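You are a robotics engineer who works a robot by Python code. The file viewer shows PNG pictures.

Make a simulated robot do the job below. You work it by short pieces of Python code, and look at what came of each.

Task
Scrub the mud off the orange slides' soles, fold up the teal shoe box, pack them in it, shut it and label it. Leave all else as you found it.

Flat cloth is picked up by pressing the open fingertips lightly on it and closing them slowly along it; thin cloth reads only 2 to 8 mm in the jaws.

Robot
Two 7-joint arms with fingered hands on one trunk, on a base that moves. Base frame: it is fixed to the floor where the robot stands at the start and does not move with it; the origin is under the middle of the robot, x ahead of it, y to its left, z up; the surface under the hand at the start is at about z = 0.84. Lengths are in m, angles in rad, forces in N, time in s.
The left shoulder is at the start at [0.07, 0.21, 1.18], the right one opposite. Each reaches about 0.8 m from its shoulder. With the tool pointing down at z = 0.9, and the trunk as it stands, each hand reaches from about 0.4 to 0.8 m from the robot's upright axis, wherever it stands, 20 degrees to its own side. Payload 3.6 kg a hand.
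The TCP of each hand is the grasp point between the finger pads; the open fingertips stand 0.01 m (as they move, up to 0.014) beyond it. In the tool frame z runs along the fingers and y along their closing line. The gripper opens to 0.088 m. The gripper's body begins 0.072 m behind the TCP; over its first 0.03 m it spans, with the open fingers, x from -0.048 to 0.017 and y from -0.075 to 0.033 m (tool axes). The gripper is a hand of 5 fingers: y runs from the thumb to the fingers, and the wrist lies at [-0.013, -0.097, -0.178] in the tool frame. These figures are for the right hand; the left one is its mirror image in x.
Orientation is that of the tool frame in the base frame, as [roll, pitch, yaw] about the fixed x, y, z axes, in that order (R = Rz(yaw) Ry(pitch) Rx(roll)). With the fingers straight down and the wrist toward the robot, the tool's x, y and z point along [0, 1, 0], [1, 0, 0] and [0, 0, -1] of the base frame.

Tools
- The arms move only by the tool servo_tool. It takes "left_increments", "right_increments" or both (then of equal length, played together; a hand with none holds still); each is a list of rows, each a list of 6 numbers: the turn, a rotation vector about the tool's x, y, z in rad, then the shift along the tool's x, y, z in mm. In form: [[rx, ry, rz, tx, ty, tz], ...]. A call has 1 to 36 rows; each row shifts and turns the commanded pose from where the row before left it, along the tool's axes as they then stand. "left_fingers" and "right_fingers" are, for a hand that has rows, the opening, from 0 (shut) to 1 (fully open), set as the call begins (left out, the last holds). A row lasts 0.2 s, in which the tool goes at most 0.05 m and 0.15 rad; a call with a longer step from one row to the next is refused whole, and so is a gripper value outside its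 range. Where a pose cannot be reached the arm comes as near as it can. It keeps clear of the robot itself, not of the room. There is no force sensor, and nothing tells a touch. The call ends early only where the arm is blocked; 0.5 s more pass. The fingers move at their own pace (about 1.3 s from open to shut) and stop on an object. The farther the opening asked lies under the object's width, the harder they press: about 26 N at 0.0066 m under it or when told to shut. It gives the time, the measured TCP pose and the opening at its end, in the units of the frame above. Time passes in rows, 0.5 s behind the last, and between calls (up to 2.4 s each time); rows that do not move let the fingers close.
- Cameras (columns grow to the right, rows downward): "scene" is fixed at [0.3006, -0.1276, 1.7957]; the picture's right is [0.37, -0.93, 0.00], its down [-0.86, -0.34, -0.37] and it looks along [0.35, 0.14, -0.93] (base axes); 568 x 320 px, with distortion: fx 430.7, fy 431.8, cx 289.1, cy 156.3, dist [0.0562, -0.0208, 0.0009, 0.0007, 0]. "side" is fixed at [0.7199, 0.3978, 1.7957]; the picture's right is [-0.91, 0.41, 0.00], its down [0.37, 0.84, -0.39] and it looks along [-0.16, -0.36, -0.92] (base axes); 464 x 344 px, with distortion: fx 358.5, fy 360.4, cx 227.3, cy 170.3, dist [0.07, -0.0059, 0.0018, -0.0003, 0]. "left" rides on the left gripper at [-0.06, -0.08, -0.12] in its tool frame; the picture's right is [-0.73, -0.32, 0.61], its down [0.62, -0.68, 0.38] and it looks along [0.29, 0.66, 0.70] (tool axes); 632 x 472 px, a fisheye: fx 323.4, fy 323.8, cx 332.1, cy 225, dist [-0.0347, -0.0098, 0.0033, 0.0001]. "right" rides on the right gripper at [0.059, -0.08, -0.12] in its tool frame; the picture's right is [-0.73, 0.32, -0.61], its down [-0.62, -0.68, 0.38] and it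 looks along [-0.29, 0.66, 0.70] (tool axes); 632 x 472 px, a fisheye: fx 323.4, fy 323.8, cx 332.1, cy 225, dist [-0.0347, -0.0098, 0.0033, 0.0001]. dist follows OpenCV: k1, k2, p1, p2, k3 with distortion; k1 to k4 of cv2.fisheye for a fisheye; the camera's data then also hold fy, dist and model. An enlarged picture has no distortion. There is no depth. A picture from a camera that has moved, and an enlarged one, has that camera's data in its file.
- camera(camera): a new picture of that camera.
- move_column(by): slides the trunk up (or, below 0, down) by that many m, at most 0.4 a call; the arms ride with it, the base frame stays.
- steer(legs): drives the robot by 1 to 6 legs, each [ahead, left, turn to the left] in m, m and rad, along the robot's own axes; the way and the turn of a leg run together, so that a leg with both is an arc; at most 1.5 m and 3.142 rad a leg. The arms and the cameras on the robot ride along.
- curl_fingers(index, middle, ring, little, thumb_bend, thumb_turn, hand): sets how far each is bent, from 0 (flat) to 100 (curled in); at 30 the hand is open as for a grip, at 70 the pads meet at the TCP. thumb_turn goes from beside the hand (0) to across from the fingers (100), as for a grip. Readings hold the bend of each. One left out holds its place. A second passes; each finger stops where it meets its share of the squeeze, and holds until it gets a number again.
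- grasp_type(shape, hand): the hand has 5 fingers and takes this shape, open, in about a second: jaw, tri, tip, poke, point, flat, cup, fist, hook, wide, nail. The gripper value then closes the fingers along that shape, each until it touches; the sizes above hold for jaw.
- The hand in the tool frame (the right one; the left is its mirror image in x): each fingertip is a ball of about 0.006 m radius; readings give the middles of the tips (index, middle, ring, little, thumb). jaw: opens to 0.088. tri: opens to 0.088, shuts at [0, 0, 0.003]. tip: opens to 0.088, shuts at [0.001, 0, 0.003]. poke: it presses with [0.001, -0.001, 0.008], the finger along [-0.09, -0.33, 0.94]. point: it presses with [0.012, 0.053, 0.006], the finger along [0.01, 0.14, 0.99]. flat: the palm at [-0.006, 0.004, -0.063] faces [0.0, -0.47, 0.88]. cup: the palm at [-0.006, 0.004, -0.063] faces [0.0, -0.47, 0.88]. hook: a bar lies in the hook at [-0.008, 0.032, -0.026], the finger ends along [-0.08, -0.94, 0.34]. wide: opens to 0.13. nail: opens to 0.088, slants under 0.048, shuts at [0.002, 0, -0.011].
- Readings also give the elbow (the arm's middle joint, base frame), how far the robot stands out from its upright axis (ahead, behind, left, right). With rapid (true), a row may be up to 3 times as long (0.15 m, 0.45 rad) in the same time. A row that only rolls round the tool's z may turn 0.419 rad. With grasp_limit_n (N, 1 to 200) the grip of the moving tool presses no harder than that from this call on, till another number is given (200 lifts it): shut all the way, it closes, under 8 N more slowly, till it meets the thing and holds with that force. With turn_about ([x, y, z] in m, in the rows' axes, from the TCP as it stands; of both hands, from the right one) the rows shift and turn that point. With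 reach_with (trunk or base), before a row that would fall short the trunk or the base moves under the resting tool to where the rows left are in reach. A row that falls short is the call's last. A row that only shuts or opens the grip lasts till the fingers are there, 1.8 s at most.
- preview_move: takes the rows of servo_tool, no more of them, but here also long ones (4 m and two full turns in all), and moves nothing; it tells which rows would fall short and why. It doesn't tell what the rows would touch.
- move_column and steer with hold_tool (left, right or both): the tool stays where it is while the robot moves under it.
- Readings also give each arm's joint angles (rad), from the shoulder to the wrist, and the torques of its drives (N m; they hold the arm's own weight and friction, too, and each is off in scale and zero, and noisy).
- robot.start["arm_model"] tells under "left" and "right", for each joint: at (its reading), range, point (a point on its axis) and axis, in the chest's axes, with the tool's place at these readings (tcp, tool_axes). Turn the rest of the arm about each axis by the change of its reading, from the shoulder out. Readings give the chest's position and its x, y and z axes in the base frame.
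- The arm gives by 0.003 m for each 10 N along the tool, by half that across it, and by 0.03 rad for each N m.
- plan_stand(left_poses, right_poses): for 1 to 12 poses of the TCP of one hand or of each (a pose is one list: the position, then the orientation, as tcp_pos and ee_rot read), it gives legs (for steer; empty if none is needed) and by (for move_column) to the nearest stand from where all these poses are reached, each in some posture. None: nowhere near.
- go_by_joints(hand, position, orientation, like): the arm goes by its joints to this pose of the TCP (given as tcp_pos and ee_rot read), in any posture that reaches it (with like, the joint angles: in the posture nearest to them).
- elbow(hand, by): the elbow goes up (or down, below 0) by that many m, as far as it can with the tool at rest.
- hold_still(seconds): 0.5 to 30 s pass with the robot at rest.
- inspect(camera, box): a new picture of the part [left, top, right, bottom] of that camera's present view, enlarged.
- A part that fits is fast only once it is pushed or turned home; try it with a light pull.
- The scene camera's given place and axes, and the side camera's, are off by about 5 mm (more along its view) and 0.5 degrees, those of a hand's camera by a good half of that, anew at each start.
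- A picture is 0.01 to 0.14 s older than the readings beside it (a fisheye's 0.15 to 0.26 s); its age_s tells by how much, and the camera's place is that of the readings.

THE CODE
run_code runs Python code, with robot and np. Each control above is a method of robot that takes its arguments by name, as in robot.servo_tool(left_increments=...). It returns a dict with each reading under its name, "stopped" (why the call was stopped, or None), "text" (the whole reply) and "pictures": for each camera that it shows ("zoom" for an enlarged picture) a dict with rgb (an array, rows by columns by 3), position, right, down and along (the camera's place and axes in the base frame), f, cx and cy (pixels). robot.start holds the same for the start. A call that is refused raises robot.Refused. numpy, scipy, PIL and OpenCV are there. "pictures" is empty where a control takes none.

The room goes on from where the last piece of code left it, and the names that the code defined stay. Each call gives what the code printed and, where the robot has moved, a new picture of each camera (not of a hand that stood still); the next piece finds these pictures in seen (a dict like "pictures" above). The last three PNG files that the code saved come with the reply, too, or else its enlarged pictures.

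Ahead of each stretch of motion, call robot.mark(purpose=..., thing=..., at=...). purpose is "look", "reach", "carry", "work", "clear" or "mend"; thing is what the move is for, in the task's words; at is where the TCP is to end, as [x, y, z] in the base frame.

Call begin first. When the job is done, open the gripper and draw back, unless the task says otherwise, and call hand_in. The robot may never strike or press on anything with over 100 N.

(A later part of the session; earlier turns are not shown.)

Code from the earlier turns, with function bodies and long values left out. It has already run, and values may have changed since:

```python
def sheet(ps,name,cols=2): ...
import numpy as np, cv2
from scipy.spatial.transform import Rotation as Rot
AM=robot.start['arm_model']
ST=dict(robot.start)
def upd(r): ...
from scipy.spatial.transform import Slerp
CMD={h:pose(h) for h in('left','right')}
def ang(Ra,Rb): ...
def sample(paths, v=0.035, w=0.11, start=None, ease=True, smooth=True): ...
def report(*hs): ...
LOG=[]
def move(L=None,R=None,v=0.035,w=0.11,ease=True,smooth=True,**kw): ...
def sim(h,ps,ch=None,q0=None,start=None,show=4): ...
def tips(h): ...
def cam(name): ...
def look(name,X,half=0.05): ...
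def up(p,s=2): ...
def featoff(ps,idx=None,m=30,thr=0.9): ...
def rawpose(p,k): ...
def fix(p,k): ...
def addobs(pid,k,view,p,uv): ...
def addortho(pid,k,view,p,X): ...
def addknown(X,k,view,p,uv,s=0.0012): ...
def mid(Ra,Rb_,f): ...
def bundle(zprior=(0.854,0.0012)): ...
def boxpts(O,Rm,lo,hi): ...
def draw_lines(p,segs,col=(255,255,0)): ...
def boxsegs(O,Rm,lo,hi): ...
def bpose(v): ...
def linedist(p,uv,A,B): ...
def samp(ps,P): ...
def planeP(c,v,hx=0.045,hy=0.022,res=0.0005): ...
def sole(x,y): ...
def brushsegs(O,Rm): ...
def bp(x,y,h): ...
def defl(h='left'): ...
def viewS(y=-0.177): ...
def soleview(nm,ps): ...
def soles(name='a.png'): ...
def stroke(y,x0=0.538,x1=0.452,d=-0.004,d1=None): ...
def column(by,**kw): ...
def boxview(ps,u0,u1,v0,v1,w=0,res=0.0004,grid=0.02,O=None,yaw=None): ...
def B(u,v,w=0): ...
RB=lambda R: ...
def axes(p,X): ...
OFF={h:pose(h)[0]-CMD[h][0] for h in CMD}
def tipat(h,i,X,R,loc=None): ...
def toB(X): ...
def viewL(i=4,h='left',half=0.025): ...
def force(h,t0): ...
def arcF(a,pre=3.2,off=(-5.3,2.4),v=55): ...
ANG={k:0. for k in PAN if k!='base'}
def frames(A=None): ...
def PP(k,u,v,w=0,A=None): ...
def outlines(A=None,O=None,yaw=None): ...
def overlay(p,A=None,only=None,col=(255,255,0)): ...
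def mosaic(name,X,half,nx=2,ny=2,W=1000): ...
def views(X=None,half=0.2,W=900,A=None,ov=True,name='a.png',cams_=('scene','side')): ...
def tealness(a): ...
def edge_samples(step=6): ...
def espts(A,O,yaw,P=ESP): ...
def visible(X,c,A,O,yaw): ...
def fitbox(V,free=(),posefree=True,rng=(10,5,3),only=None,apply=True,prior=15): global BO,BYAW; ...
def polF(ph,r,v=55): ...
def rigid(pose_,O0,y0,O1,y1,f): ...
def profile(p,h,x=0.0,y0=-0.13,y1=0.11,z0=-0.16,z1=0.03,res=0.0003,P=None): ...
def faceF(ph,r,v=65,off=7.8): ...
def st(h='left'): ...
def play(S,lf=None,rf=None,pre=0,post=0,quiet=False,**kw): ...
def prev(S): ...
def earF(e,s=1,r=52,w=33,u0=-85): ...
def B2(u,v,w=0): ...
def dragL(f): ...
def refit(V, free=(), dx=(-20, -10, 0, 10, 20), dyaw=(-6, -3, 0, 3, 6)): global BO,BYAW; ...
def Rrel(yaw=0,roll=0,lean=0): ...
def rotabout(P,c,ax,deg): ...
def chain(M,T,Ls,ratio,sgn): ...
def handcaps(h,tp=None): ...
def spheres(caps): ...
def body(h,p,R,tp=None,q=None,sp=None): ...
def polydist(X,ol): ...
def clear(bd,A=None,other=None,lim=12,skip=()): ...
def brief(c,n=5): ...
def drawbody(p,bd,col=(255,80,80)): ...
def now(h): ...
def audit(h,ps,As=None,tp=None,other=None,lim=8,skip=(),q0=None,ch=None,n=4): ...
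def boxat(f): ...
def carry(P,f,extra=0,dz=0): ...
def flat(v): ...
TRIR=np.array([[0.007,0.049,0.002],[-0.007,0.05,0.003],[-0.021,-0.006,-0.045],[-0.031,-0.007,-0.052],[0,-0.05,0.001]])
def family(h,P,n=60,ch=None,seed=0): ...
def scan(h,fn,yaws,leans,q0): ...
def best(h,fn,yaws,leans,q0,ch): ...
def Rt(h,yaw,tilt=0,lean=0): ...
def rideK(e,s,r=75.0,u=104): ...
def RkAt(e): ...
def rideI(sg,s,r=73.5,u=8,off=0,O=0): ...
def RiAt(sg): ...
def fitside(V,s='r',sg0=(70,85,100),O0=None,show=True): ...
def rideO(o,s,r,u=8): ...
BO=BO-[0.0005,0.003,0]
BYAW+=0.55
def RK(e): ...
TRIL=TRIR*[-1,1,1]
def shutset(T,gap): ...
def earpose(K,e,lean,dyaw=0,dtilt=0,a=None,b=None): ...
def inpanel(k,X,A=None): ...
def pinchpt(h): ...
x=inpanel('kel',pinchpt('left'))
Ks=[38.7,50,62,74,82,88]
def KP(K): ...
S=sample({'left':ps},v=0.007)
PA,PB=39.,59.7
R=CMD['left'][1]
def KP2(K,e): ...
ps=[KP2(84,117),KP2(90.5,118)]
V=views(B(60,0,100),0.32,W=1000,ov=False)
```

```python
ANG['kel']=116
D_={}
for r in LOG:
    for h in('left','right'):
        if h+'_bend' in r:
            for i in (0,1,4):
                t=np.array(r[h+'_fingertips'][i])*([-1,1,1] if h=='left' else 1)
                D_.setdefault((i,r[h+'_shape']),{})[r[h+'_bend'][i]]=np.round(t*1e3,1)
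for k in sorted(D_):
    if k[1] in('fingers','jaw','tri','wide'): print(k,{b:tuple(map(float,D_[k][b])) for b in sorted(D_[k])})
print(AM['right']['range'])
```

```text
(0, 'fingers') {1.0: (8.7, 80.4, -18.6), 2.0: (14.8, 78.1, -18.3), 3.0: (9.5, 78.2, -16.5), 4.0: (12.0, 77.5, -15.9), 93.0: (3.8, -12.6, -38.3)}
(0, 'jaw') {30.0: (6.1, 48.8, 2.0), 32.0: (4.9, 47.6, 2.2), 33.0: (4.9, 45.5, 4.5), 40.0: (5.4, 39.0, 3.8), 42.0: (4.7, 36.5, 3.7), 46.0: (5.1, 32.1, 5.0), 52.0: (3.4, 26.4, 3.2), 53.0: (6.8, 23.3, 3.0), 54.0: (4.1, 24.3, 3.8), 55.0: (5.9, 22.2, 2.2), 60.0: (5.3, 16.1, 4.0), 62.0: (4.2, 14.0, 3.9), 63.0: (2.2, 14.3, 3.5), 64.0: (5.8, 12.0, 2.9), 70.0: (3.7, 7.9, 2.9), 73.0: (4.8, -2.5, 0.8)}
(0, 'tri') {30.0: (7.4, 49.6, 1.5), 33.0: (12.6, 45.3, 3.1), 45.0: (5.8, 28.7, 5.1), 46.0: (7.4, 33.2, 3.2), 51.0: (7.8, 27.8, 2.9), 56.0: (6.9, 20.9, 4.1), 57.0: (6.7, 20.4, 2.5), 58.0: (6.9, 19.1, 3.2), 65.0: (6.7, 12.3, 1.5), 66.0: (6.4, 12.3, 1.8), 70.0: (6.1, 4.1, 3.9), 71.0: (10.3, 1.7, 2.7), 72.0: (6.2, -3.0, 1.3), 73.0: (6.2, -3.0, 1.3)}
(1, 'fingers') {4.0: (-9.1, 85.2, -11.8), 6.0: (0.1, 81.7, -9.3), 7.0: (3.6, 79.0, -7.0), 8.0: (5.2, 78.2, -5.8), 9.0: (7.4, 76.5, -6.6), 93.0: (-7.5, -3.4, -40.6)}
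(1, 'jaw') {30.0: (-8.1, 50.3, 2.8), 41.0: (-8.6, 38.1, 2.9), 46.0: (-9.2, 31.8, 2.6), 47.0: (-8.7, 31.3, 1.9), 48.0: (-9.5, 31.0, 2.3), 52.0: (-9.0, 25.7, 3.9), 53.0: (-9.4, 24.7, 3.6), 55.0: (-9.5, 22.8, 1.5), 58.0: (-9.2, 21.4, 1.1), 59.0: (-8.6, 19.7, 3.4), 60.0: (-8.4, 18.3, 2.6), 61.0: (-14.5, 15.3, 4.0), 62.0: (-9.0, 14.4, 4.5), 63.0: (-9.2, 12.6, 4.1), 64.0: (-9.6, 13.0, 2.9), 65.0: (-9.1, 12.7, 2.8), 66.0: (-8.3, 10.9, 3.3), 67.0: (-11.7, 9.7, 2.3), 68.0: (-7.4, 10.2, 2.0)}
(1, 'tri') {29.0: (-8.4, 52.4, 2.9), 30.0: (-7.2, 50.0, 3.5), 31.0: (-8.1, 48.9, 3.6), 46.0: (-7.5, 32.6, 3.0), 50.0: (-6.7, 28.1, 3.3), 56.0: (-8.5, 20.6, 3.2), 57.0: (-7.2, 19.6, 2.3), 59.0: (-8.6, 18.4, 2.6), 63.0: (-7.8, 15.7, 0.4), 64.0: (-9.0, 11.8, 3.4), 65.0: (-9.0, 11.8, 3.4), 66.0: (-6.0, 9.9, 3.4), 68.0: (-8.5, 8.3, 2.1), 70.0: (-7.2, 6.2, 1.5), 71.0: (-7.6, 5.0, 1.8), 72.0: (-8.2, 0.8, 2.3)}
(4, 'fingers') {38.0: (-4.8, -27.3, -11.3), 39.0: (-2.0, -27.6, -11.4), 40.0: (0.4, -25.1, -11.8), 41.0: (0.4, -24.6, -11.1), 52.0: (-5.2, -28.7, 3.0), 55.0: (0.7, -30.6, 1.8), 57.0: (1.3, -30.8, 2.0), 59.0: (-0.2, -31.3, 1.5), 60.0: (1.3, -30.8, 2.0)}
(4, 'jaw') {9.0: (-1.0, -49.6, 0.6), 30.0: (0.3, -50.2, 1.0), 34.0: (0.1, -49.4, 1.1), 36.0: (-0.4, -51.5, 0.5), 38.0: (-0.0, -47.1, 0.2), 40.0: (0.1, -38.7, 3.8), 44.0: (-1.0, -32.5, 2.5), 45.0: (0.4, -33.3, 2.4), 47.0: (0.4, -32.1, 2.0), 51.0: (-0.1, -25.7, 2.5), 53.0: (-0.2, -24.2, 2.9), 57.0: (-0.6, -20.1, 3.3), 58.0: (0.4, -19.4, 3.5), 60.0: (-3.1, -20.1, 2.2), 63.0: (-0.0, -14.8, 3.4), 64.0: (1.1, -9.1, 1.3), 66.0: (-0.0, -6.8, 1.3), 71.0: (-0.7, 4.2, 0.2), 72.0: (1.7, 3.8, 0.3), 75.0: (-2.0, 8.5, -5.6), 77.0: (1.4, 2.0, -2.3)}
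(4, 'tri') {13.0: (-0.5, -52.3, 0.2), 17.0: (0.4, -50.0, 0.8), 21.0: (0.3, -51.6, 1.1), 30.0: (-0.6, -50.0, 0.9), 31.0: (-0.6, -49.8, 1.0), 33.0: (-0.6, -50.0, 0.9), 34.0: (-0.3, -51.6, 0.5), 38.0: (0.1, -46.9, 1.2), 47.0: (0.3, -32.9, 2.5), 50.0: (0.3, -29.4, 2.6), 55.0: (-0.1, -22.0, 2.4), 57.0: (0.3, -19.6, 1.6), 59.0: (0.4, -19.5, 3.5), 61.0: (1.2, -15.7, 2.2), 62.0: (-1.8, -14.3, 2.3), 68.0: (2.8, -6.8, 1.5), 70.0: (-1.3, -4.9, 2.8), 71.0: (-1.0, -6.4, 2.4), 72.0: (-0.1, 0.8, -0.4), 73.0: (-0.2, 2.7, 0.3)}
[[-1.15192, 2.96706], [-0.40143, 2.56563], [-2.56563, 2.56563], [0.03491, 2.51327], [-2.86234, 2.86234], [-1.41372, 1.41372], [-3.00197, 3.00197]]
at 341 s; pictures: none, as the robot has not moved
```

```python
def triset(op,h='right'):
    T=(TRIR if h=='right' else TRIL).copy(); y=0.006+0.044*op; T[0,1]=T[1,1]=y; T[4,1]=-y; T[[0,1,4],2]=0.003 if op<0.85 else 0.002; return T
def faceO(o,s,r,u=0,off=7.3):
    a=np.radians(o); return B(u,s*(113+r*np.cos(a)+off*np.sin(a)),-1.3+r*np.sin(a)-off*np.cos(a))
def strad(o,r,tilt,op,lean=12,u=2,h='right',dv=0):
    s=-1 if h=='right' else 1; R=Rt(h,-90*s,tilt,lean); return tipat(h,4,faceO(o,s,r,u,7.3+dv),R,triset(op,h)[4])
def iangle(h,p,R,tp,O,S):
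    # inner-wall crease angle at which its outer face touches the finger balls, and the radius of the touch
    s=-1 if h=='right' else 1; X=toB(p+OFF[h]+R@tp[:2].mean(0)); o=np.radians(O); sS=np.radians(O+S)
    H=np.array([113+76*np.cos(o)+6.3*np.cos(sS),-1.3+76*np.sin(o)+6.3*np.sin(sS)]); d=np.array([s*X[1],X[2]])-H; r=np.linalg.norm(d)
    return (np.degrees(np.arctan2(d[1],d[0]))%360)+np.degrees(np.arcsin(min(1,7.3/r)))-O-S,np.sqrt(max(r*r-53,0))
for lean in (8,15,22):
    print('lean',lean)
    seq=[(47.6,70,33,1,12),(47.6,70,33,1,0),(60,66,33,1,0),(75,62,33,1,0),(88,60,31,1,0),(89,58,22,0.75,0),(89,50,8,0.6,0),(89,44,0,0.35,0),(90,40,0,0.1,0),(90,34,0,0.1,0)]
    ps=[strad(o,r,t,op,lean,dv=dv) for o,r,t,op,dv in seq]; tp={i:triset(s[3]) for i,s in enumerate(seq)}; As=[]
    for (o,r,t,op,dv),P in zip(seq,ps):
        S_=13 if op>0.7 else 30 if op>0.5 else 45 if op>0.3 else 65
        I,rr_=iangle('right',*P,triset(op),o,S_); As.append({'Or':o,'Sr':S_,'Ir':max(78,I) if rr_<75 else 78})
        if lean==8: print('   O',o,'I',round(I),'r',round(rr_),'below horiz',round(o+S_+I-180))
    q=audit('right',ps,As,tp=tp,other=now('left'),lim=25,skip=(('thumb3','Or'),'mat','base'),n=5)
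    print(np.round(q,2))
```

```text
lean 8
   O 47.6 I 102 r 83 below horiz -17
   O 47.6 I 99 r 94 below horiz -20
   O 60 I 88 r 92 below horiz -19
   O 75 I 75 r 87 below horiz -17
   O 88 I 64 r 83 below horiz -15
   O 89 I 80 r 64 below horiz 2
   O 89 I 91 r 58 below horiz 30
   O 89 I 104 r 48 below horiz 58
   O 90 I 114 r 39 below horiz 89
   O 90 I 114 r 45 below horiz 89
0 [   1. -133.   66.] e0.000 m0.41 [-2.5 -0.1 -2.6] index2/Ir:-4 index1/Ir:-1.5 middle2/Ir:0.1 thumb2/Sr:0.9 thumb2/Ir:1.3
1 [   1. -124.   74.] e0.000 m0.43 [-2.4 -0.1 -2.6] thumb2/Ir:-8.3 thumb2/Sr:-7.7 thumb3/Sr:-7.4 thumb3/Ir:-7.3 thumb2/Or:-1.3
2 [   1. -111.   81.] e0.000 m0.44 [-2.4 -0.1 -2.5] thumb2/Sr:-7.2 thumb2/Ir:-6.7 thumb3/Sr:-6.2 thumb2/Or:-4.2 thumb3/Ir:-3.4
3 [  1. -95.  85.] e0.000 m0.45 [-2.4 -0.1 -2.5] thumb2/Sr:-4.1 thumb2/Or:-4 thumb3/Sr:-3.1 thumb2/Ir:-2 thumb3/Ir:1.6
4 [  1. -80.  85.] e0.000 m0.47 [-2.4 -0.  -2.5] thumb2/Or:-1.3 thumb2/Sr:-1.2 thumb3/Sr:-0.2 thumb2/Ir:2.1 thumb3/Ir:5.2
5 [  1. -86.  73.] e0.000 m0.40 [-2.3 -0.  -2.4] index3/Ir:-3.5 middle3/Ir:-1.7 thumb2/Or:2.6 thumb2/Sr:3.1 thumb3/Sr:4.3
6 [  1. -89.  56.] e0.000 m0.11 [-2.4 -0.1 -2.1] index3/Ir:-3.2 middle3/Ir:-1.7 thumb2/Or:2.2 thumb2/Sr:2.4 thumb1/Sr:5
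7 [  1. -99.  45.] e0.000 m0.01 [-2.7 -0.1 -1.6] index3/Ir:-2.5 middle3/Ir:-1.5 ring2/Ir:-1.1 ring3/Ir:-0.6 little2/Ir:2.1
8 [   1. -109.   41.] e0.000 m0.01 [-2.7 -0.1 -1.7] ring2/Ir:-7.8 ring3/Sr:-6.6 ring2/Sr:-4 ring3/Ir:-3.7 ring3/Or:-3.4
9 [   1. -109.   35.] e0.000 m0.01 [-2.7 -0.1 -1.7] ring2/Ir:-7.8 ring3/Sr:-7.2 little2/Sr:-7.1 little2/Ir:-6.7 little3/Sr:-6.5
[ 2.03 -0.   -2.56  1.65 -2.73 -0.1  -1.68]
lean 15
0 [   1. -133.   66.] e0.000 m0.31 [-2.6  0.1 -2.7] index2/Ir:-4.5 index1/Ir:-3.3 middle2/Ir:0.2 thumb2/Sr:0.8 thumb2/Ir:1.1
1 [   1. -124.   74.] e0.000 m0.32 [-2.5  0.1 -2.7] thumb2/Ir:-8 thumb2/Sr:-7.9 thumb3/Sr:-7.4 thumb3/Ir:-7 thumb2/Or:-1.7
2 [   1. -111.   81.] e0.000 m0.33 [-2.5  0.1 -2.6] thumb2/Sr:-7.3 thumb2/Ir:-6.9 thumb3/Sr:-6.3 thumb2/Or:-4.6 thumb3/Ir:-3.2
3 [  1. -95.  85.] e0.000 m0.33 [-2.5  0.1 -2.6] thumb2/Sr:-4.3 thumb2/Or:-4.2 thumb3/Sr:-3.3 thumb2/Ir:-2.3 thumb3/Ir:1.8
4 [  1. -80.  85.] e0.000 m0.34 [-2.5  0.2 -2.6] thumb2/Or:-1.5 thumb2/Sr:-1.4 thumb3/Sr:-0.4 thumb2/Ir:1.9 thumb3/Ir:5.2
5 [  1. -86.  73.] e0.000 m0.41 [-2.4  0.2 -2.5] index3/Ir:-4.3 middle3/Ir:-0.9 thumb2/Or:2.4 thumb2/Sr:2.9 thumb3/Sr:4.3
6 [  1. -89.  55.] e0.000 m0.33 [-2.2  0.2 -2.5] index3/Ir:-3.9 middle3/Ir:-1 thumb2/Or:2.1 thumb2/Sr:2.4 thumb1/Sr:4.4
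7 [  1. -99.  45.] e0.000 m0.19 [-1.9  0.2 -2.7] index3/Ir:-3 middle3/Ir:-1 ring2/Ir:-0.2 ring3/Ir:0.3 ring3/Sr:2.8
8 [   1. -109.   41.] e0.000 m0.20 [-2.   0.2 -2.7] ring2/Ir:-7.7 ring3/Sr:-6.5 ring2/Sr:-5.5 ring3/Ir:-3.7 middle3/ker:-3.1
9 [   1. -109.   35.] e0.000 m0.21 [-2.   0.2 -2.6] ring2/Ir:-7.8 little2/Sr:-6.1 ring3/Sr:-5.8 ring3/Or:-5.1 little2/Ir:-4.8
[ 1.92  0.15 -2.36  1.73 -1.99  0.21 -2.65]
lean 22
0 [   1. -133.   66.] e0.000 m0.19 [-2.7  0.2 -2.8] index1/Ir:-5.5 index2/Ir:-5.1 middle2/Ir:0.1 thumb2/Sr:0.3 thumb2/Ir:0.7
1 [   1. -124.   74.] e0.000 m0.20 [-2.7  0.3 -2.8] thumb2/Sr:-8 thumb3/Sr:-7.5 thumb2/Ir:-7.4 thumb3/Ir:-6.4 thumb2/Or:-2.3
2 [   1. -111.   80.] e0.000 m0.20 [-2.7  0.3 -2.7] thumb2/Sr:-7.9 thumb2/Ir:-7 thumb3/Sr:-6.5 thumb2/Or:-5.2 thumb3/Ir:-2.7
3 [  1. -95.  85.] e0.000 m0.20 [-2.7  0.3 -2.7] thumb2/Or:-4.5 thumb2/Sr:-4.5 thumb3/Sr:-3.5 thumb2/Ir:-2.8 thumb3/Ir:2
4 [  1. -80.  85.] e0.000 m0.21 [-2.7  0.4 -2.7] thumb2/Or:-1.8 thumb2/Sr:-1.6 thumb3/Sr:-0.6 thumb2/Ir:1.5 thumb3/Ir:5.4
5 [  0. -86.  73.] e0.000 m0.27 [-2.6  0.4 -2.6] index3/Ir:-5 middle3/Ir:-0.2 thumb2/Or:2.2 thumb2/Sr:2.7 thumb3/Sr:4.3
6 [  0. -89.  55.] e0.000 m0.44 [-2.4  0.4 -2.5] index3/Ir:-4.5 middle3/Ir:-0.4 thumb2/Or:2 thumb2/Sr:2.2 thumb0/Sr:3.1
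7 [  0. -99.  45.] e0.000 m0.36 [-2.3  0.4 -2.6] index3/Ir:-3.4 middle3/Ir:-0.6 ring2/Ir:0.4 ring3/Ir:0.9 thumb0/Sr:1.5
8 [   0. -109.   41.] e0.000 m0.36 [-2.3  0.4 -2.6] ring2/Ir:-7.7 ring2/Sr:-6.5 ring3/Sr:-6 ring3/Ir:-3.8 middle3/ker:-3.2
9 [   0. -109.   35.] e0.000 m0.37 [-2.3  0.4 -2.6] ring2/Ir:-7.8 ring3/Sr:-6.5 ring3/Or:-4.9 little2/Sr:-4.3 ring3/Ir:-3.7
[ 1.8   0.25 -2.2   1.8  -2.31  0.44 -2.55]
at 341 s; pictures: none, as the robot has not moved
```

```python
def fset(b,ty=-0.012,h='right'):
    bs=[0,4,8,20,30,50,60,70]; T=TRIR.copy()
    T[0]=[0.009-0.004*min(b,30)/30,np.interp(b,bs,[81,77.5,74,61,49,28,17,6])/1e3,np.interp(b,bs,[-19.5,-16,-11.5,-2.5,2,3.5,3.5,3])/1e3]
    T[1]=[-0.009,np.interp(b,bs,[88,84,79,63,50,28,17,6])/1e3,np.interp(b,bs,[-16,-11.8,-8,-1,3,3.5,3.5,3])/1e3]
    T[4]=[0,ty,0.003]; return T*([1,1,1] if h=='right' else [-1,1,1])
def strad(o,r,tilt,lean=15,u=2,h='right',dv=0,th=(0,-0.012,0.003)):
    s=-1 if h=='right' else 1; R=Rt(h,-90*s,tilt,lean); return tipat(h,4,faceO(o,s,r,u,7.3+dv),R,th)
for lean in (15,):
    seq=[(47.6,70,30,0,12),(47.6,68,30,0,0),(60,65,28,0,0),(75,62,24,0,0),(88,59,20,0,0),(89,59,20,20,0),(89,56,12,30,0),(89,50,2,40,0),(89,48,0,55,0),(90,46,0,66,0),(90,40,0,66,0)]
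    ps=[strad(o,r,t,lean,dv=dv) for o,r,t,b,dv in seq]; tp={i:fset(s[3]) for i,s in enumerate(seq)}; As=[]
    for (o,r,t,b,dv),P in zip(seq,ps):
        S_=13 if b<25 else 25 if b<35 else 40 if b<60 else 65
        I,rr_=iangle('right',*P,fset(b),o,S_); As.append({'Or':o,'Sr':S_,'Ir':max(78,I) if rr_<75 else 78})
        print('   O',o,'I',round(I),'r',round(rr_),'below horiz',round(o+S_+I-180))
    q=audit('right',ps,As,tp=tp,other=now('left'),lim=25,skip=(('thumb3','Or'),'mat','base'),n=6)
    print(np.round(q,2))
```

```text
O 47.6 I 92 r 79 below horiz -27
   O 47.6 I 91 r 91 below horiz -28
   O 60 I 82 r 88 below horiz -25
   O 75 I 72 r 84 below horiz -20
   O 88 I 64 r 81 below horiz -15
   O 89 I 79 r 59 below horiz 1
   O 89 I 88 r 51 below horiz 22
   O 89 I 95 r 49 below horiz 44
   O 89 I 116 r 40 below horiz 65
   O 90 I 111 r 33 below horiz 86
   O 90 I 112 r 39 below horiz 87
0 [   1. -165.   45.] e0.000 m0.31 [-2.6  0.  -2.7] index2/Ir:-7.8 middle2/Ir:-6.7 middle3/Ir:-5.8 index3/Ir:-4.7 index1/Ir:4.5 middle1/Ir:7.4
1 [   1. -155.   52.] e0.000 m0.31 [-2.5  0.  -2.7] index2/Ir:-6.9 middle2/Ir:-3.9 index3/Ir:-2.6 middle3/Ir:1.4 thumb3/Sr:2.1 index1/Ir:2.7
2 [   1. -142.   59.] e0.000 m0.34 [-2.5  0.1 -2.6] index3/Ir:-2.2 index2/Ir:-0.4 middle2/Ir:2.9 middle3/Ir:3.2 thumb3/Sr:4.5 thumb2/Or:6.5
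3 [   1. -126.   64.] e0.000 m0.37 [-2.5  0.2 -2.6] index3/Ir:6.7 thumb3/Sr:7.5 thumb2/Or:8.6 thumb2/Sr:9 ring2/Ir:9 ring3/Ir:9.5
4 [   1. -112.   64.] e0.000 m0.42 [-2.4  0.2 -2.6] ring2/Ir:8.4 ring2/Sr:9 ring3/Ir:9.2 ring3/Sr:9.5 thumb2/Or:10 thumb3/Sr:10.6
5 [   1. -111.   64.] e0.000 m0.42 [-2.4  0.2 -2.6] index3/Ir:-4.1 middle3/Ir:-1.1 index2/Ir:6.8 ring2/Ir:8.7 ring2/Sr:9.3 ring3/Ir:9.6
6 [   1. -110.   59.] e0.000 m0.39 [-2.3  0.2 -2.5] index3/Ir:-3.9 middle3/Ir:-1.1 ring2/Ir:4.5 ring2/Sr:4.7 ring3/Sr:5.2 ring3/Ir:5.3
7 [   1. -109.   51.] e0.000 m0.21 [-2.   0.2 -2.6] index3/Ir:-3.5 ring2/Ir:-2.8 ring2/Sr:-2.6 ring3/Ir:-2.3 ring3/Sr:-2.1 middle3/Ir:-1
8 [   1. -109.   49.] e0.000 m0.19 [-1.9  0.2 -2.7] ring2/Ir:-4.8 ring3/Ir:-4.3 ring2/Sr:-4.1 ring3/Sr:-3.6 index3/Ir:-2.6 middle3/Ir:-1.1
9 [   1. -108.   47.] e0.000 m0.19 [-1.9  0.2 -2.7] ring2/Sr:-5.1 ring3/Sr:-4.6 ring2/Ir:-3.6 ring3/Ir:-3.1 index3/Ir:-1.5 middle3/ker:-1.4
10 [   1. -108.   41.] e0.000 m0.20 [-2.   0.2 -2.7] ring3/Sr:-7.2 ring2/Ir:-6.2 ring3/Ir:-5.3 ring2/Sr:-4.8 index3/Ir:-1.5 ring2/Or:-1.4
[ 1.95  0.14 -2.36  1.73 -1.96  0.2  -2.66]
at 341 s; pictures: none, as the robot has not moved
```

```python
p0,R0=CMD['right']; TH0=np.array(ST['right_fingertips'][4])
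RS=Rt('right',90,35,15); sl=Slerp([0,1],Rot.from_matrix([R0,RS])); Rf=lambda t:sl(t).as_matrix()
P=[(p0+[0,0,0.02],R0),tipat('right',4,B(-24,-62,75),Rf(0.1),TH0),tipat('right',4,B(-18,-85,125),Rf(0.35),TH0),tipat('right',4,B(-6,-145,128),Rf(0.7),TH0),tipat('right',4,B(2,-198,85),RS,TH0)]
S=sample({'right':P},v=0.028,w=0.12)
q=audit('right',S['right'],other=now('left'),lim=20,skip=('mat','base'),n=4); prev(S)
ps=[strad(47.6,70,35,dv=16),strad(47.6,68,35),strad(60,65,31)]
audit('right',ps,[{},{},{'Or':60}],tp=fset(0),lim=40,q0=q,n=9)
```

```text
0 [  2. -34.  13.] e0.000 m0.36 [-2.1  1.  -2.1] index1/OTHER:index1:14.6 index2/OTHER:index1:15.3 palm/OTHER:index1:15.8 index3/OTHER:index1:19.4
1 [  0. -35.  40.] e0.000 m0.39 [-2.1  1.  -2.1] index2/OTHER:middle1:5.8 index3/OTHER:middle1:5.9 index1/OTHER:middle1:10.4 palm/OTHER:middle1:17.2
2 [ -3. -38.  67.] e0.000 m0.43 [-2.1  1.  -2.1] index3/OTHER:middle1:1.5 index2/OTHER:middle1:4 index1/OTHER:middle1:6.8 middle3/OTHER:middle1:10.2
3 [ -3. -43.  95.] e0.000 m0.49 [-2.1  0.9 -2.1] index3/OTHER:palm:1.1 index2/OTHER:palm:8.7 middle3/OTHER:palm:10.7 middle2/OTHER:palm:16
4 [ -2. -53. 123.] e0.000 m0.58 [-2.1  0.8 -2.1] 
5 [ -1. -65. 134.] e0.000 m0.64 [-2.2  0.8 -2.1] thumb3/Ir:19.5
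6 [ -0. -83. 138.] e0.000 m0.54 [-2.3  0.7 -2.2] thumb3/Ir:10.7
7 [   1. -103.  141.] e0.000 m0.49 [-2.4  0.6 -2.3] thumb3/Ir:17.1
8 [   2. -123.  141.] e0.000 m0.46 [-2.4  0.5 -2.4] 
9 [   2. -143.  132.] e0.000 m0.43 [-2.4  0.3 -2.5] 
10 [   2. -164.  114.] e0.000 m0.38 [-2.5  0.1 -2.6] 
11 [   2. -174.  104.] e0.000 m0.36 [-2.5 -0.  -2.6] 
12 rows; every row is in reach
0 [   1. -169.   43.] e0.000 m0.28 [-2.6 -0.1 -2.7] middle3/Ir:-7 index3/Ir:-6.5 index2/Ir:-2.8 middle2/Ir:-1.1 index1/Ir:10.5 ring1/Ir:11.4 wrist/slideA:11.7 ring2/Ir:12.4 middle1/Ir:13.9
1 [   1. -156.   53.] e0.000 m0.29 [-2.6 -0.  -2.7] index2/Ir:-4.5 index3/Ir:-4.4 thumb3/Or:-0.9 middle2/Ir:0.5 middle3/Ir:1 thumb3/Sr:2.6 thumb2/Sr:6.2 thumb2/Or:6.4 thumb2/Ir:8.2
2 [   1. -143.   60.] e0.000 m0.32 [-2.5  0.1 -2.7] thumb3/Or:-1.2 index3/Ir:1.1 index2/Ir:4.2 thumb3/Sr:4.8 middle3/Ir:6.4 middle2/Ir:7.1 thumb2/Or:7.2 thumb2/Sr:7.2 ring2/Ir:10.7
at 341 s; pictures: scene, side
```

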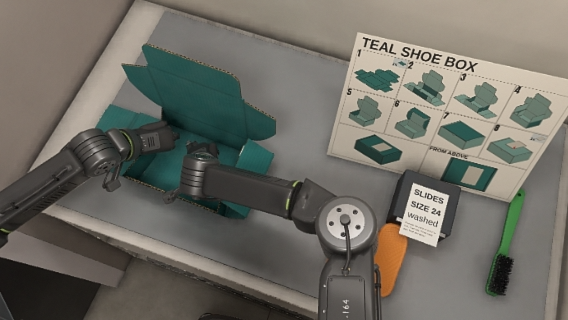

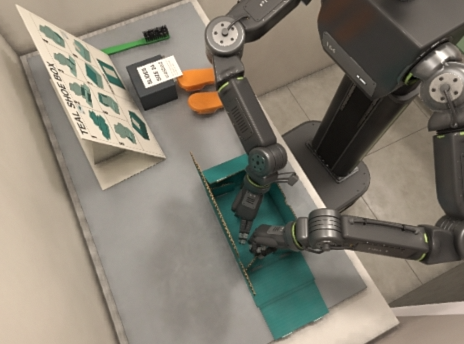

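```python
RS=Rt('right',90,30,15); sl=Slerp([0,1],Rot.from_matrix([R0,RS])); Rf=lambda t:sl(t).as_matrix()
P=[(p0+[0,-0.001,0.018],R0),tipat('right',4,B(-24,-70,70),Rf(0.05),TH0),tipat('right',4,B(-18,-88,128),Rf(0.3),TH0),tipat('right',4,B(-6,-145,130),Rf(0.7),TH0),tipat('right',4,B(2,-203,82),RS,TH0)]
S=sample({'right':P},v=[0.012,0.03,0.03,0.03,0.028],w=0.12)
q=audit('right',S['right'],other=now('left'),lim=14,skip=('mat','base'),n=4)
robot.mark(purpose='reach',thing='shoe box: right side wall',at=list(map(float,strad(47.6,68,30)[0])))
if prev(S):
    play(S)
    upd(robot.curl_fingers(index=0,middle=0,thumb_bend=75,hand='right'))
    print(ST['right_fingertips'],ST['right_bend']); report('left')
    V=views(B(30,-30,80),0.3,W=1000,ov=False)
    fitbox(V,free=['K','D','ker','Or','Ir','F'],rng=(10,6,4,2.5)); print(BO,BYAW)
    sheet([overlay(p) for p in V],'a.png')
```

```text
0 [  2. -34.   3.] e0.000 m0.36 [-2.1  1.  -2.1] 
1 [  2. -35.  16.] e0.000 m0.36 [-2.1  1.  -2.1] 
2 [ -0. -40.  41.] e0.000 m0.39 [-2.1  1.  -2.1] index3/OTHER:middle1:11.1 index2/OTHER:middle1:11.2
3 [ -2. -48.  71.] e0.000 m0.44 [-2.   1.  -2.1] index3/OTHER:middle1:11.9 index2/OTHER:middle1:13
4 [ -2. -54. 105.] e0.000 m0.50 [-2.   0.9 -2.1] index3/OTHER:palm:12.6
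5 [ -1. -61. 131.] e0.000 m0.57 [-2.1  0.8 -2.1] 
6 [ -0. -71. 136.] e0.000 m0.65 [-2.2  0.8 -2.2] 
7 [  1. -87. 140.] e0.000 m0.62 [-2.2  0.7 -2.2] thumb3/Ir:12.9
8 [   2. -105.  142.] e0.000 m0.56 [-2.3  0.6 -2.3] 
9 [   2. -123.  141.] e0.000 m0.52 [-2.3  0.4 -2.4] 
10 [   2. -144.  130.] e0.000 m0.48 [-2.4  0.3 -2.5] 
11 [   2. -166.  109.] e0.000 m0.41 [-2.5  0.1 -2.6] 
12 [   2. -177.   99.] e0.000 m0.38 [-2.5  0.  -2.6] 
13 rows; every row is in reach
right tcp [0.5585 0.0279 0.9554] off mm [1.8 2.1 1.7] rot [-0.001  0.002  0.006] open 0.0861 q [ 1.61  0.79 -1.98  1.99 -2.34  0.02 -2.74] elbow [0.4408, -0.4057, 1.1675] gap 0.15
[[0.0095, 0.0823, -0.0212], [-0.0094, 0.0885, -0.0159], [-0.0211, -0.006, -0.0462], [-0.0312, -0.0075, -0.0528], [0.0056, 0.0014, 0.0005]] [0.0, 0.0, 95.0, 96.0, 75.0, 97.0]
left tcp [0.5795 0.2852 0.8992] off mm [ 1.5 -0.1  3.7] rot [ 0.001 -0.009  0.002] open 0.0002 q [ 0.63  1.04 -0.76  1.95  0.98 -0.88 -0.67] elbow [0.194, 0.4406, 1.0401] gap 0.03
fit shift [-1.39 -0.95  0.45] {'K': (87.5, '0/0'), 'D': (-0.7, '0/0'), 'ker': (96.3, '18/20'), 'Or': (47.5, '24/28'), 'Ir': (79.4, '67/77'), 'F': (82.2, '30/30')} inl 418/497
[0.5526 0.2019 0.8548] 0.5768203777602509
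at 346 s; pictures: scene, right, side, a.png
```

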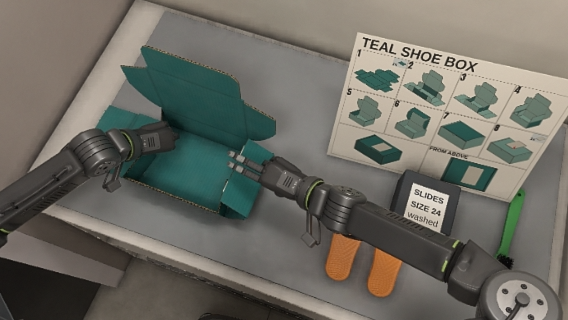

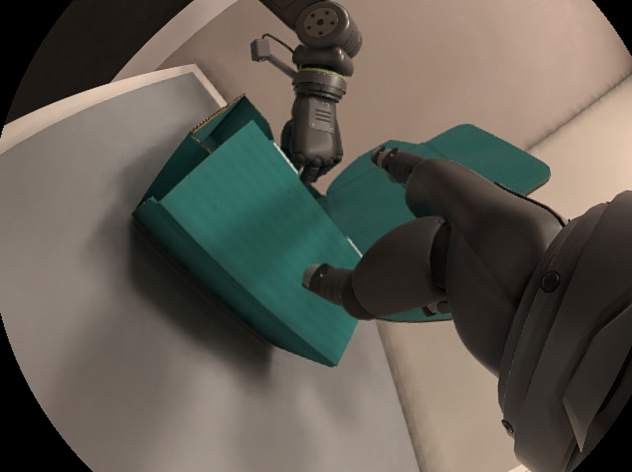

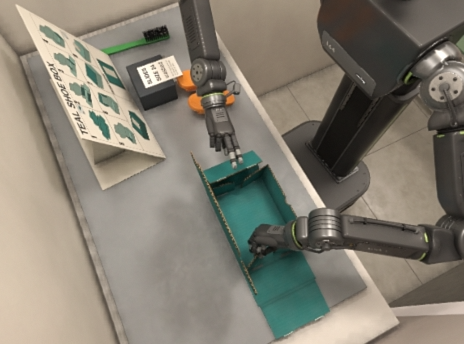

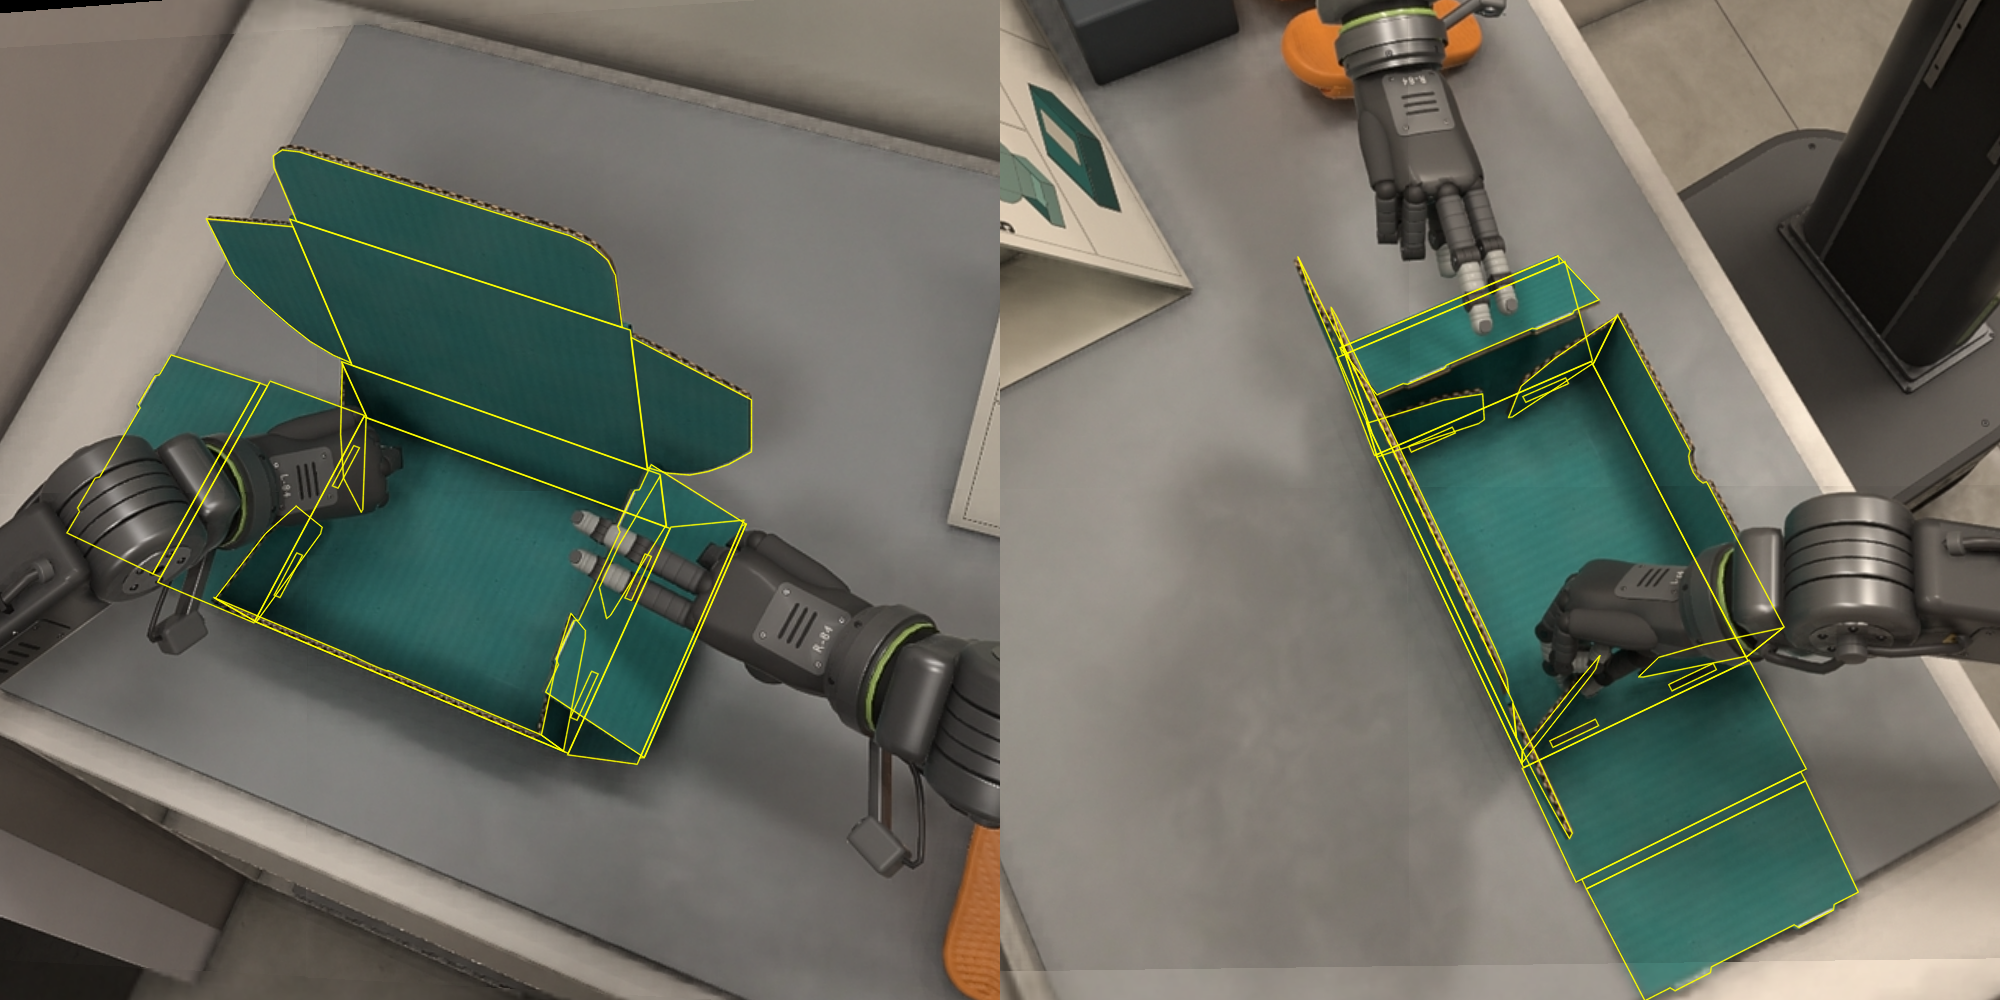

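```python
TH=np.array([0.003,0.0012,0.0005])
def fs(b): T=fset(b); T[4]=TH; return T
seq=[(47.6,71,33,0,14),(47.6,69,33,0,0),(60,66,31,0,0),(75,63,26,0,0),(88,61,20,0,0),(89,60,14,12,0),(89,58,10,25,0),(89,55,2,35,0),(89,53,0,45,0),(90,52,0,55,0),(90,46,0,55,0)]
ps=[strad(o,r,t,15,dv=dv,th=TH) for o,r,t,b,dv in seq]; tp={i:fs(s[3]) for i,s in enumerate(seq)}; As=[]
for (o,r,t,b,dv),P in zip(seq,ps):
    S_=13 if b<20 else 25 if b<30 else 40 if b<50 else 65
    I,rr_=iangle('right',*P,fs(b),o,S_); As.append({'Or':o,'Sr':S_,'Ir':max(79,I)})
    print('   O',o,'I',round(I),'r',round(rr_),'below horiz',round(o+S_+I-180))
q=audit('right',ps,As,tp=tp,other=now('left'),lim=25,skip=(('thumb3','Or'),'mat','base'),n=7)
print(np.round(toB(tips('right')),1))
sheet([drawbody(overlay(cam('right')) if isinstance(overlay(cam('right')),dict) else cam('right'),now('right'))],'a.png')
```

```text
O 47.6 I 90 r 62 below horiz -30
   O 47.6 I 89 r 77 below horiz -31
   O 60 I 80 r 74 below horiz -27
   O 75 I 71 r 71 below horiz -21
   O 88 I 64 r 68 below horiz -15
   O 89 I 82 r 58 below horiz 4
   O 89 I 92 r 45 below horiz 26
   O 89 I 100 r 40 below horiz 49
   O 89 I 117 r 36 below horiz 66
   O 90 I 113 r 29 below horiz 88
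   O 90 I 113 r 34 below horiz 88
0 [   4. -178.   37.] e0.000 m0.29 [-2.6 -0.1 -2.7] index3/Ir:-3.3 middle3/Ir:-1.6 index2/Ir:4.6 middle2/Ir:7.3 wrist/slideA:11.2 ring1/Ir:11.4 ring2/Ir:12.4
1 [   4. -166.   45.] e0.000 m0.29 [-2.6 -0.  -2.7] index3/Ir:-3.2 middle3/Ir:1.1 thumb3/Sr:2.5 index2/Ir:4.8 middle2/Ir:7.5 thumb2/Sr:7.8 thumb2/Or:8
2 [   4. -153.   52.] e0.000 m0.31 [-2.6  0.  -2.7] index3/Ir:-3.3 middle3/Ir:-0.4 index2/Ir:4.4 thumb3/Sr:4.9 middle2/Ir:7.2 thumb2/Or:9.1 thumb2/Sr:9.1
3 [   4. -137.   58.] e0.000 m0.35 [-2.5  0.1 -2.6] index3/Ir:6 thumb3/Sr:7.7 middle3/Ir:8.8 ring2/Ir:9.6 ring2/Sr:10.2 ring1/Ir:10.3 thumb2/Or:10.6
4 [   4. -123.   60.] e0.000 m0.41 [-2.5  0.2 -2.6] ring2/Ir:9.4 ring1/Ir:9.4 thumb3/Sr:9.6 ring2/Sr:9.8 ring1/Sr:10.4 thumb2/Or:11.4 thumb3/ker:12.2
5 [   4. -122.   59.] e0.000 m0.41 [-2.4  0.2 -2.5] index3/Ir:-3.9 middle3/Ir:-1.2 index2/Ir:5.1 middle2/Ir:6.7 ring2/Ir:7 ring2/Sr:7.7 ring1/Ir:7.7
6 [   4. -122.   57.] e0.000 m0.33 [-2.3  0.2 -2.5] index3/Ir:-4 middle3/Ir:-1 ring2/Ir:5 ring2/Sr:5.3 ring1/Ir:5.8 index2/Ir:6.5 ring1/Sr:6.9
7 [   4. -122.   54.] e0.000 m0.19 [-2.   0.2 -2.6] index3/Ir:-3.4 middle3/Ir:-0.9 ring2/Sr:1.2 ring2/Ir:1.4 ring1/Ir:3.7 ring1/Sr:5 ring2/Or:6.6
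8 [   4. -122.   52.] e0.000 m0.16 [-1.9  0.2 -2.7] index3/Ir:-2.6 ring2/Sr:-1.2 middle3/Ir:-1 ring2/Ir:-0.6 ring1/Ir:2.7 ring1/Sr:4.3 ring2/Or:4.4
9 [   4. -121.   51.] e0.000 m0.17 [-1.9  0.2 -2.7] middle3/ker:-2.1 index3/Ir:-1.4 middle3/Ir:-1.3 ring2/Sr:0.1 index3/ker:0.9 ring2/Ir:1.2 ring1/Ir:2.6
10 [   4. -121.   45.] e0.000 m0.18 [-2.   0.2 -2.7] ring2/Sr:-5.7 ring2/Ir:-4.8 ring2/Or:-2.5 middle3/ker:-2.1 ring1/Ir:-1.5 index3/Ir:-1.4 middle3/Ir:-1.3
[[ -10.4 -111.5  157.1]
 [   9.3 -106.1  159.9]
 [  12.5 -204.1  140.8]
 [  20.5 -209.9  147.8]
 [  -1.4 -171.7   99.4]]
at 346 s; pictures: a.png
```

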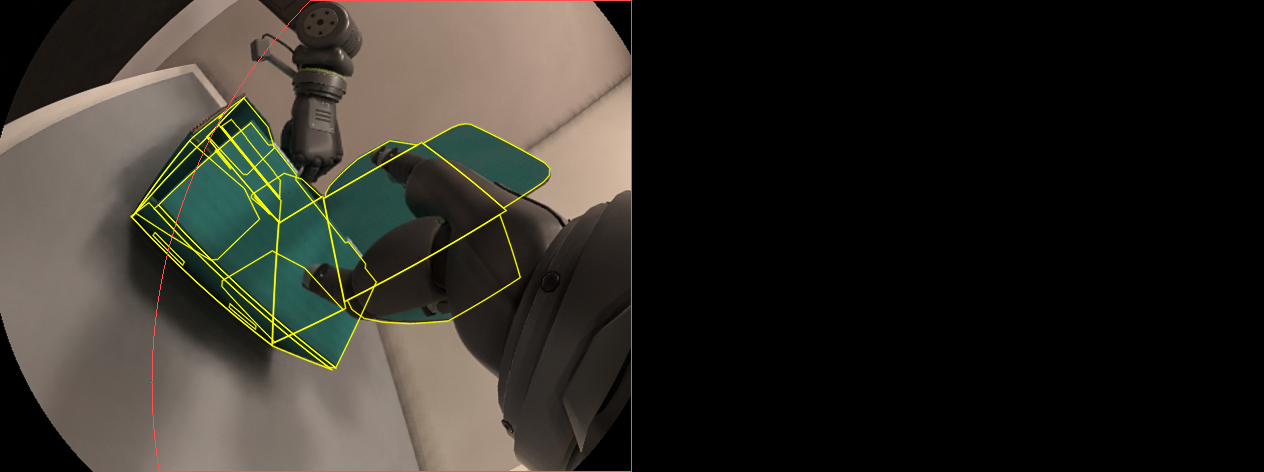

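```python
R32=Rt('right',90,32,15)
P=[tipat('right',4,B(2,-186,64),R32,TH),tipat('right',4,B(2,-183,42),R32,TH),strad(44,70,32,th=TH),strad(52,67.5,32,th=TH),strad(64,65,30,th=TH)]
robot.mark(purpose='work',thing='shoe box: right side wall',at=list(map(float,strad(88,60,20,th=TH)[0])))
S=sample({'right':P},v=[0.014,0.01,0.007,0.006,0.007])
if prev(S):
    play(S)
    print(ST['right_fingertips'],ST['right_bend']); print(np.round(toB(tips('right')),1))
    ANG['Or']=64
    V=views(B(30,-30,80),0.3,W=1000,ov=False); pr=cam('right')
    fitbox(V,free=['K','D','Or','Ir','F'],rng=(10,6,4,2.5)); print(BO,BYAW)
    sheet([overlay(p) for p in V],'a.png')
```

```text
12 rows; every row is in reach
right tcp [0.5602 0.0545 0.9104] off mm [1.8 1.8 1.7] rot [0.002 0.004 0.005] open 0.0707 q [ 1.4   0.71 -1.87  1.88 -2.4   0.04 -2.81] elbow [0.449, -0.3806, 1.1192] gap 0.10
[[0.0096, 0.0828, -0.0219], [-0.0094, 0.0885, -0.0159], [-0.0211, -0.006, -0.0462], [-0.0312, -0.0075, -0.0528], [0.0041, -0.0016, 0.0008]] [0.0, 0.0, 95.0, 96.0, 72.0, 98.0]
[[  -8.9  -85.3  113.4]
 [  10.9  -79.8  115.4]
 [  14.8 -177.7   95.9]
 [  22.9 -183.5  102.9]
 [   2.3 -147.9   53.2]]
fit shift [-0.11 -0.33  0.  ] {'K': (87.5, '0/0'), 'D': (-0.8, '0/0'), 'Or': (63.5, '6/20'), 'Ir': (81.5, '56/69'), 'F': (82.3, '29/29')} inl 351/465
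[0.5525 0.2015 0.8548] 0.5793921526140985
at 349 s; pictures: scene, right, side, a.png
```

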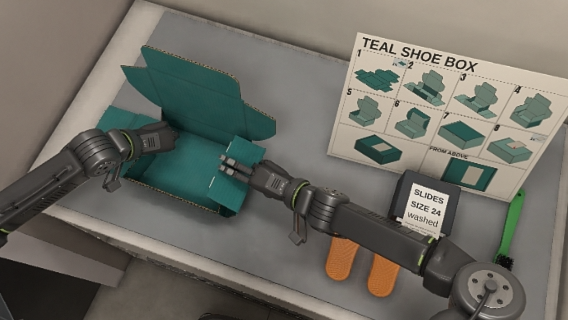

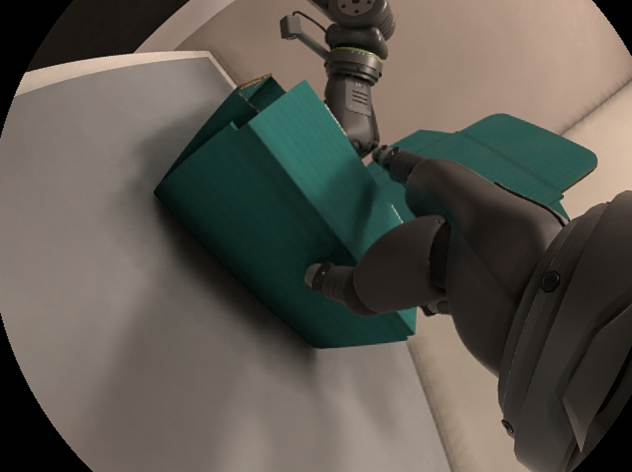

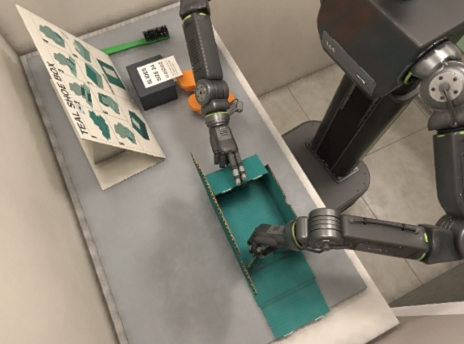

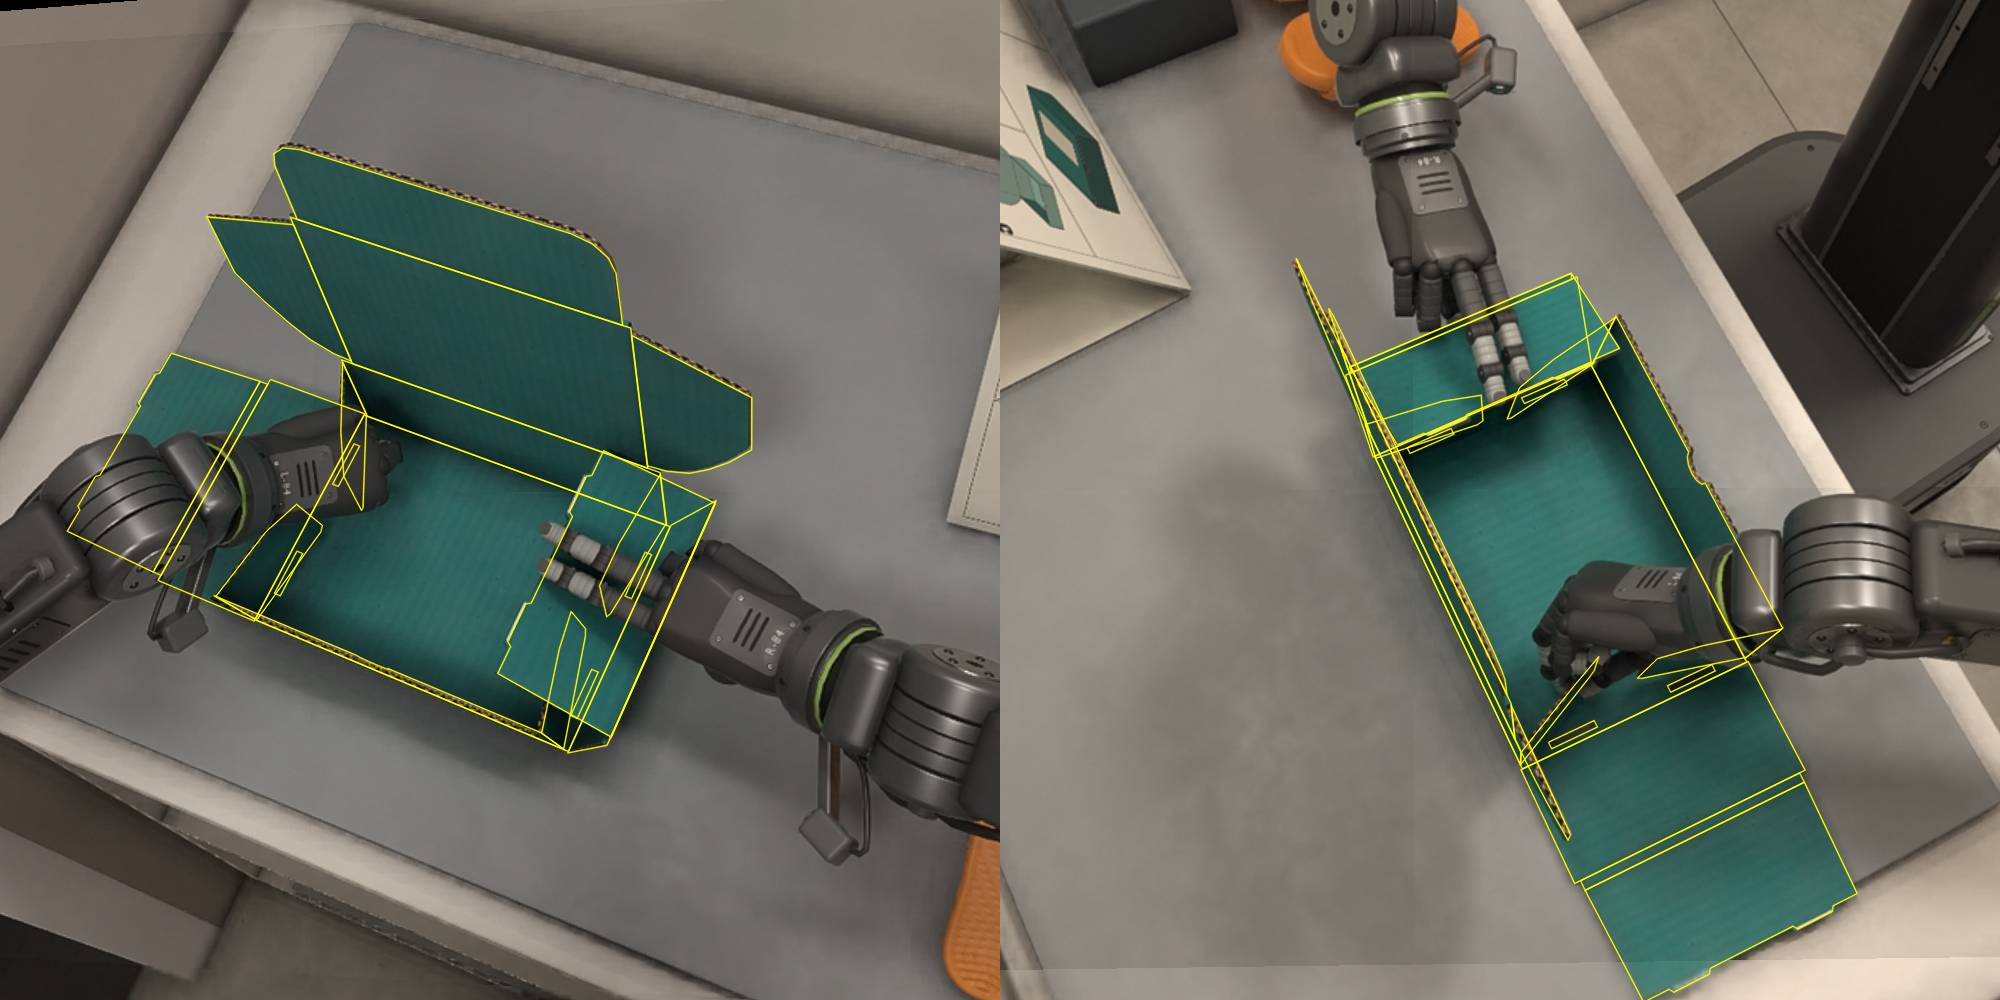

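```python
TH=np.array([0.004,-0.0025,0.0008])
P=[strad(76,62.5,25,th=TH),strad(89,59,17,th=TH)]
S=sample({'right':P},v=0.006,w=0.06)
if prev(S):
    play(S)
    print(ST['right_fingertips'],ST['right_bend']); print(np.round(toB(tips('right')),1))
    ANG['Or']=88; ANG['Ir']=80
    V=views(B(30,-30,80),0.3,W=1000,ov=False); pr=cam('right')
    fitbox(V,free=['K','D','Or','Ir','F'],rng=(10,6,4,2.5)); print(BO,BYAW)
    sheet([overlay(p) for p in V],'a.png')
    sheet([look('left',B(0,-100,50),0.1),look('right',B(-40,-110,60),0.08)],'b.png')
```

```text
7 rows; every row is in reach
right tcp [0.5615 0.0843 0.9177] off mm [2.6 1.7 3.4] rot [0.001 0.001 0.007] open 0.0805 q [ 1.66  0.5  -2.04  1.84 -2.26  0.21 -2.72] elbow [0.4759, -0.3242, 1.18] gap 0.15
[[0.0096, 0.0828, -0.0219], [-0.0094, 0.0885, -0.0159], [-0.0211, -0.006, -0.0462], [-0.0312, -0.0075, -0.0528], [0.0032, -0.0106, 0.0032]] [0.0, 0.0, 95.0, 96.0, 69.0, 98.0]
[[  -7.6  -43.7  105.1]
 [  12.3  -37.9  105.9]
 [  16.4 -137.7  109. ]
 [  24.5 -141.7  117.2]
 [   5.6 -126.3   56. ]]
fit shift [-0.22  0.12 -0.07] {'K': (88.2, '0/0'), 'D': (-0.8, '0/0'), 'Or': (82.4, '18/21'), 'Ir': (80.4, '52/65'), 'F': (82.4, '30/30')} inl 332/426
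[0.5523 0.2016 0.8548] 0.5121712383956861
at 351 s; pictures: scene, right, side, a.png, b.png
```

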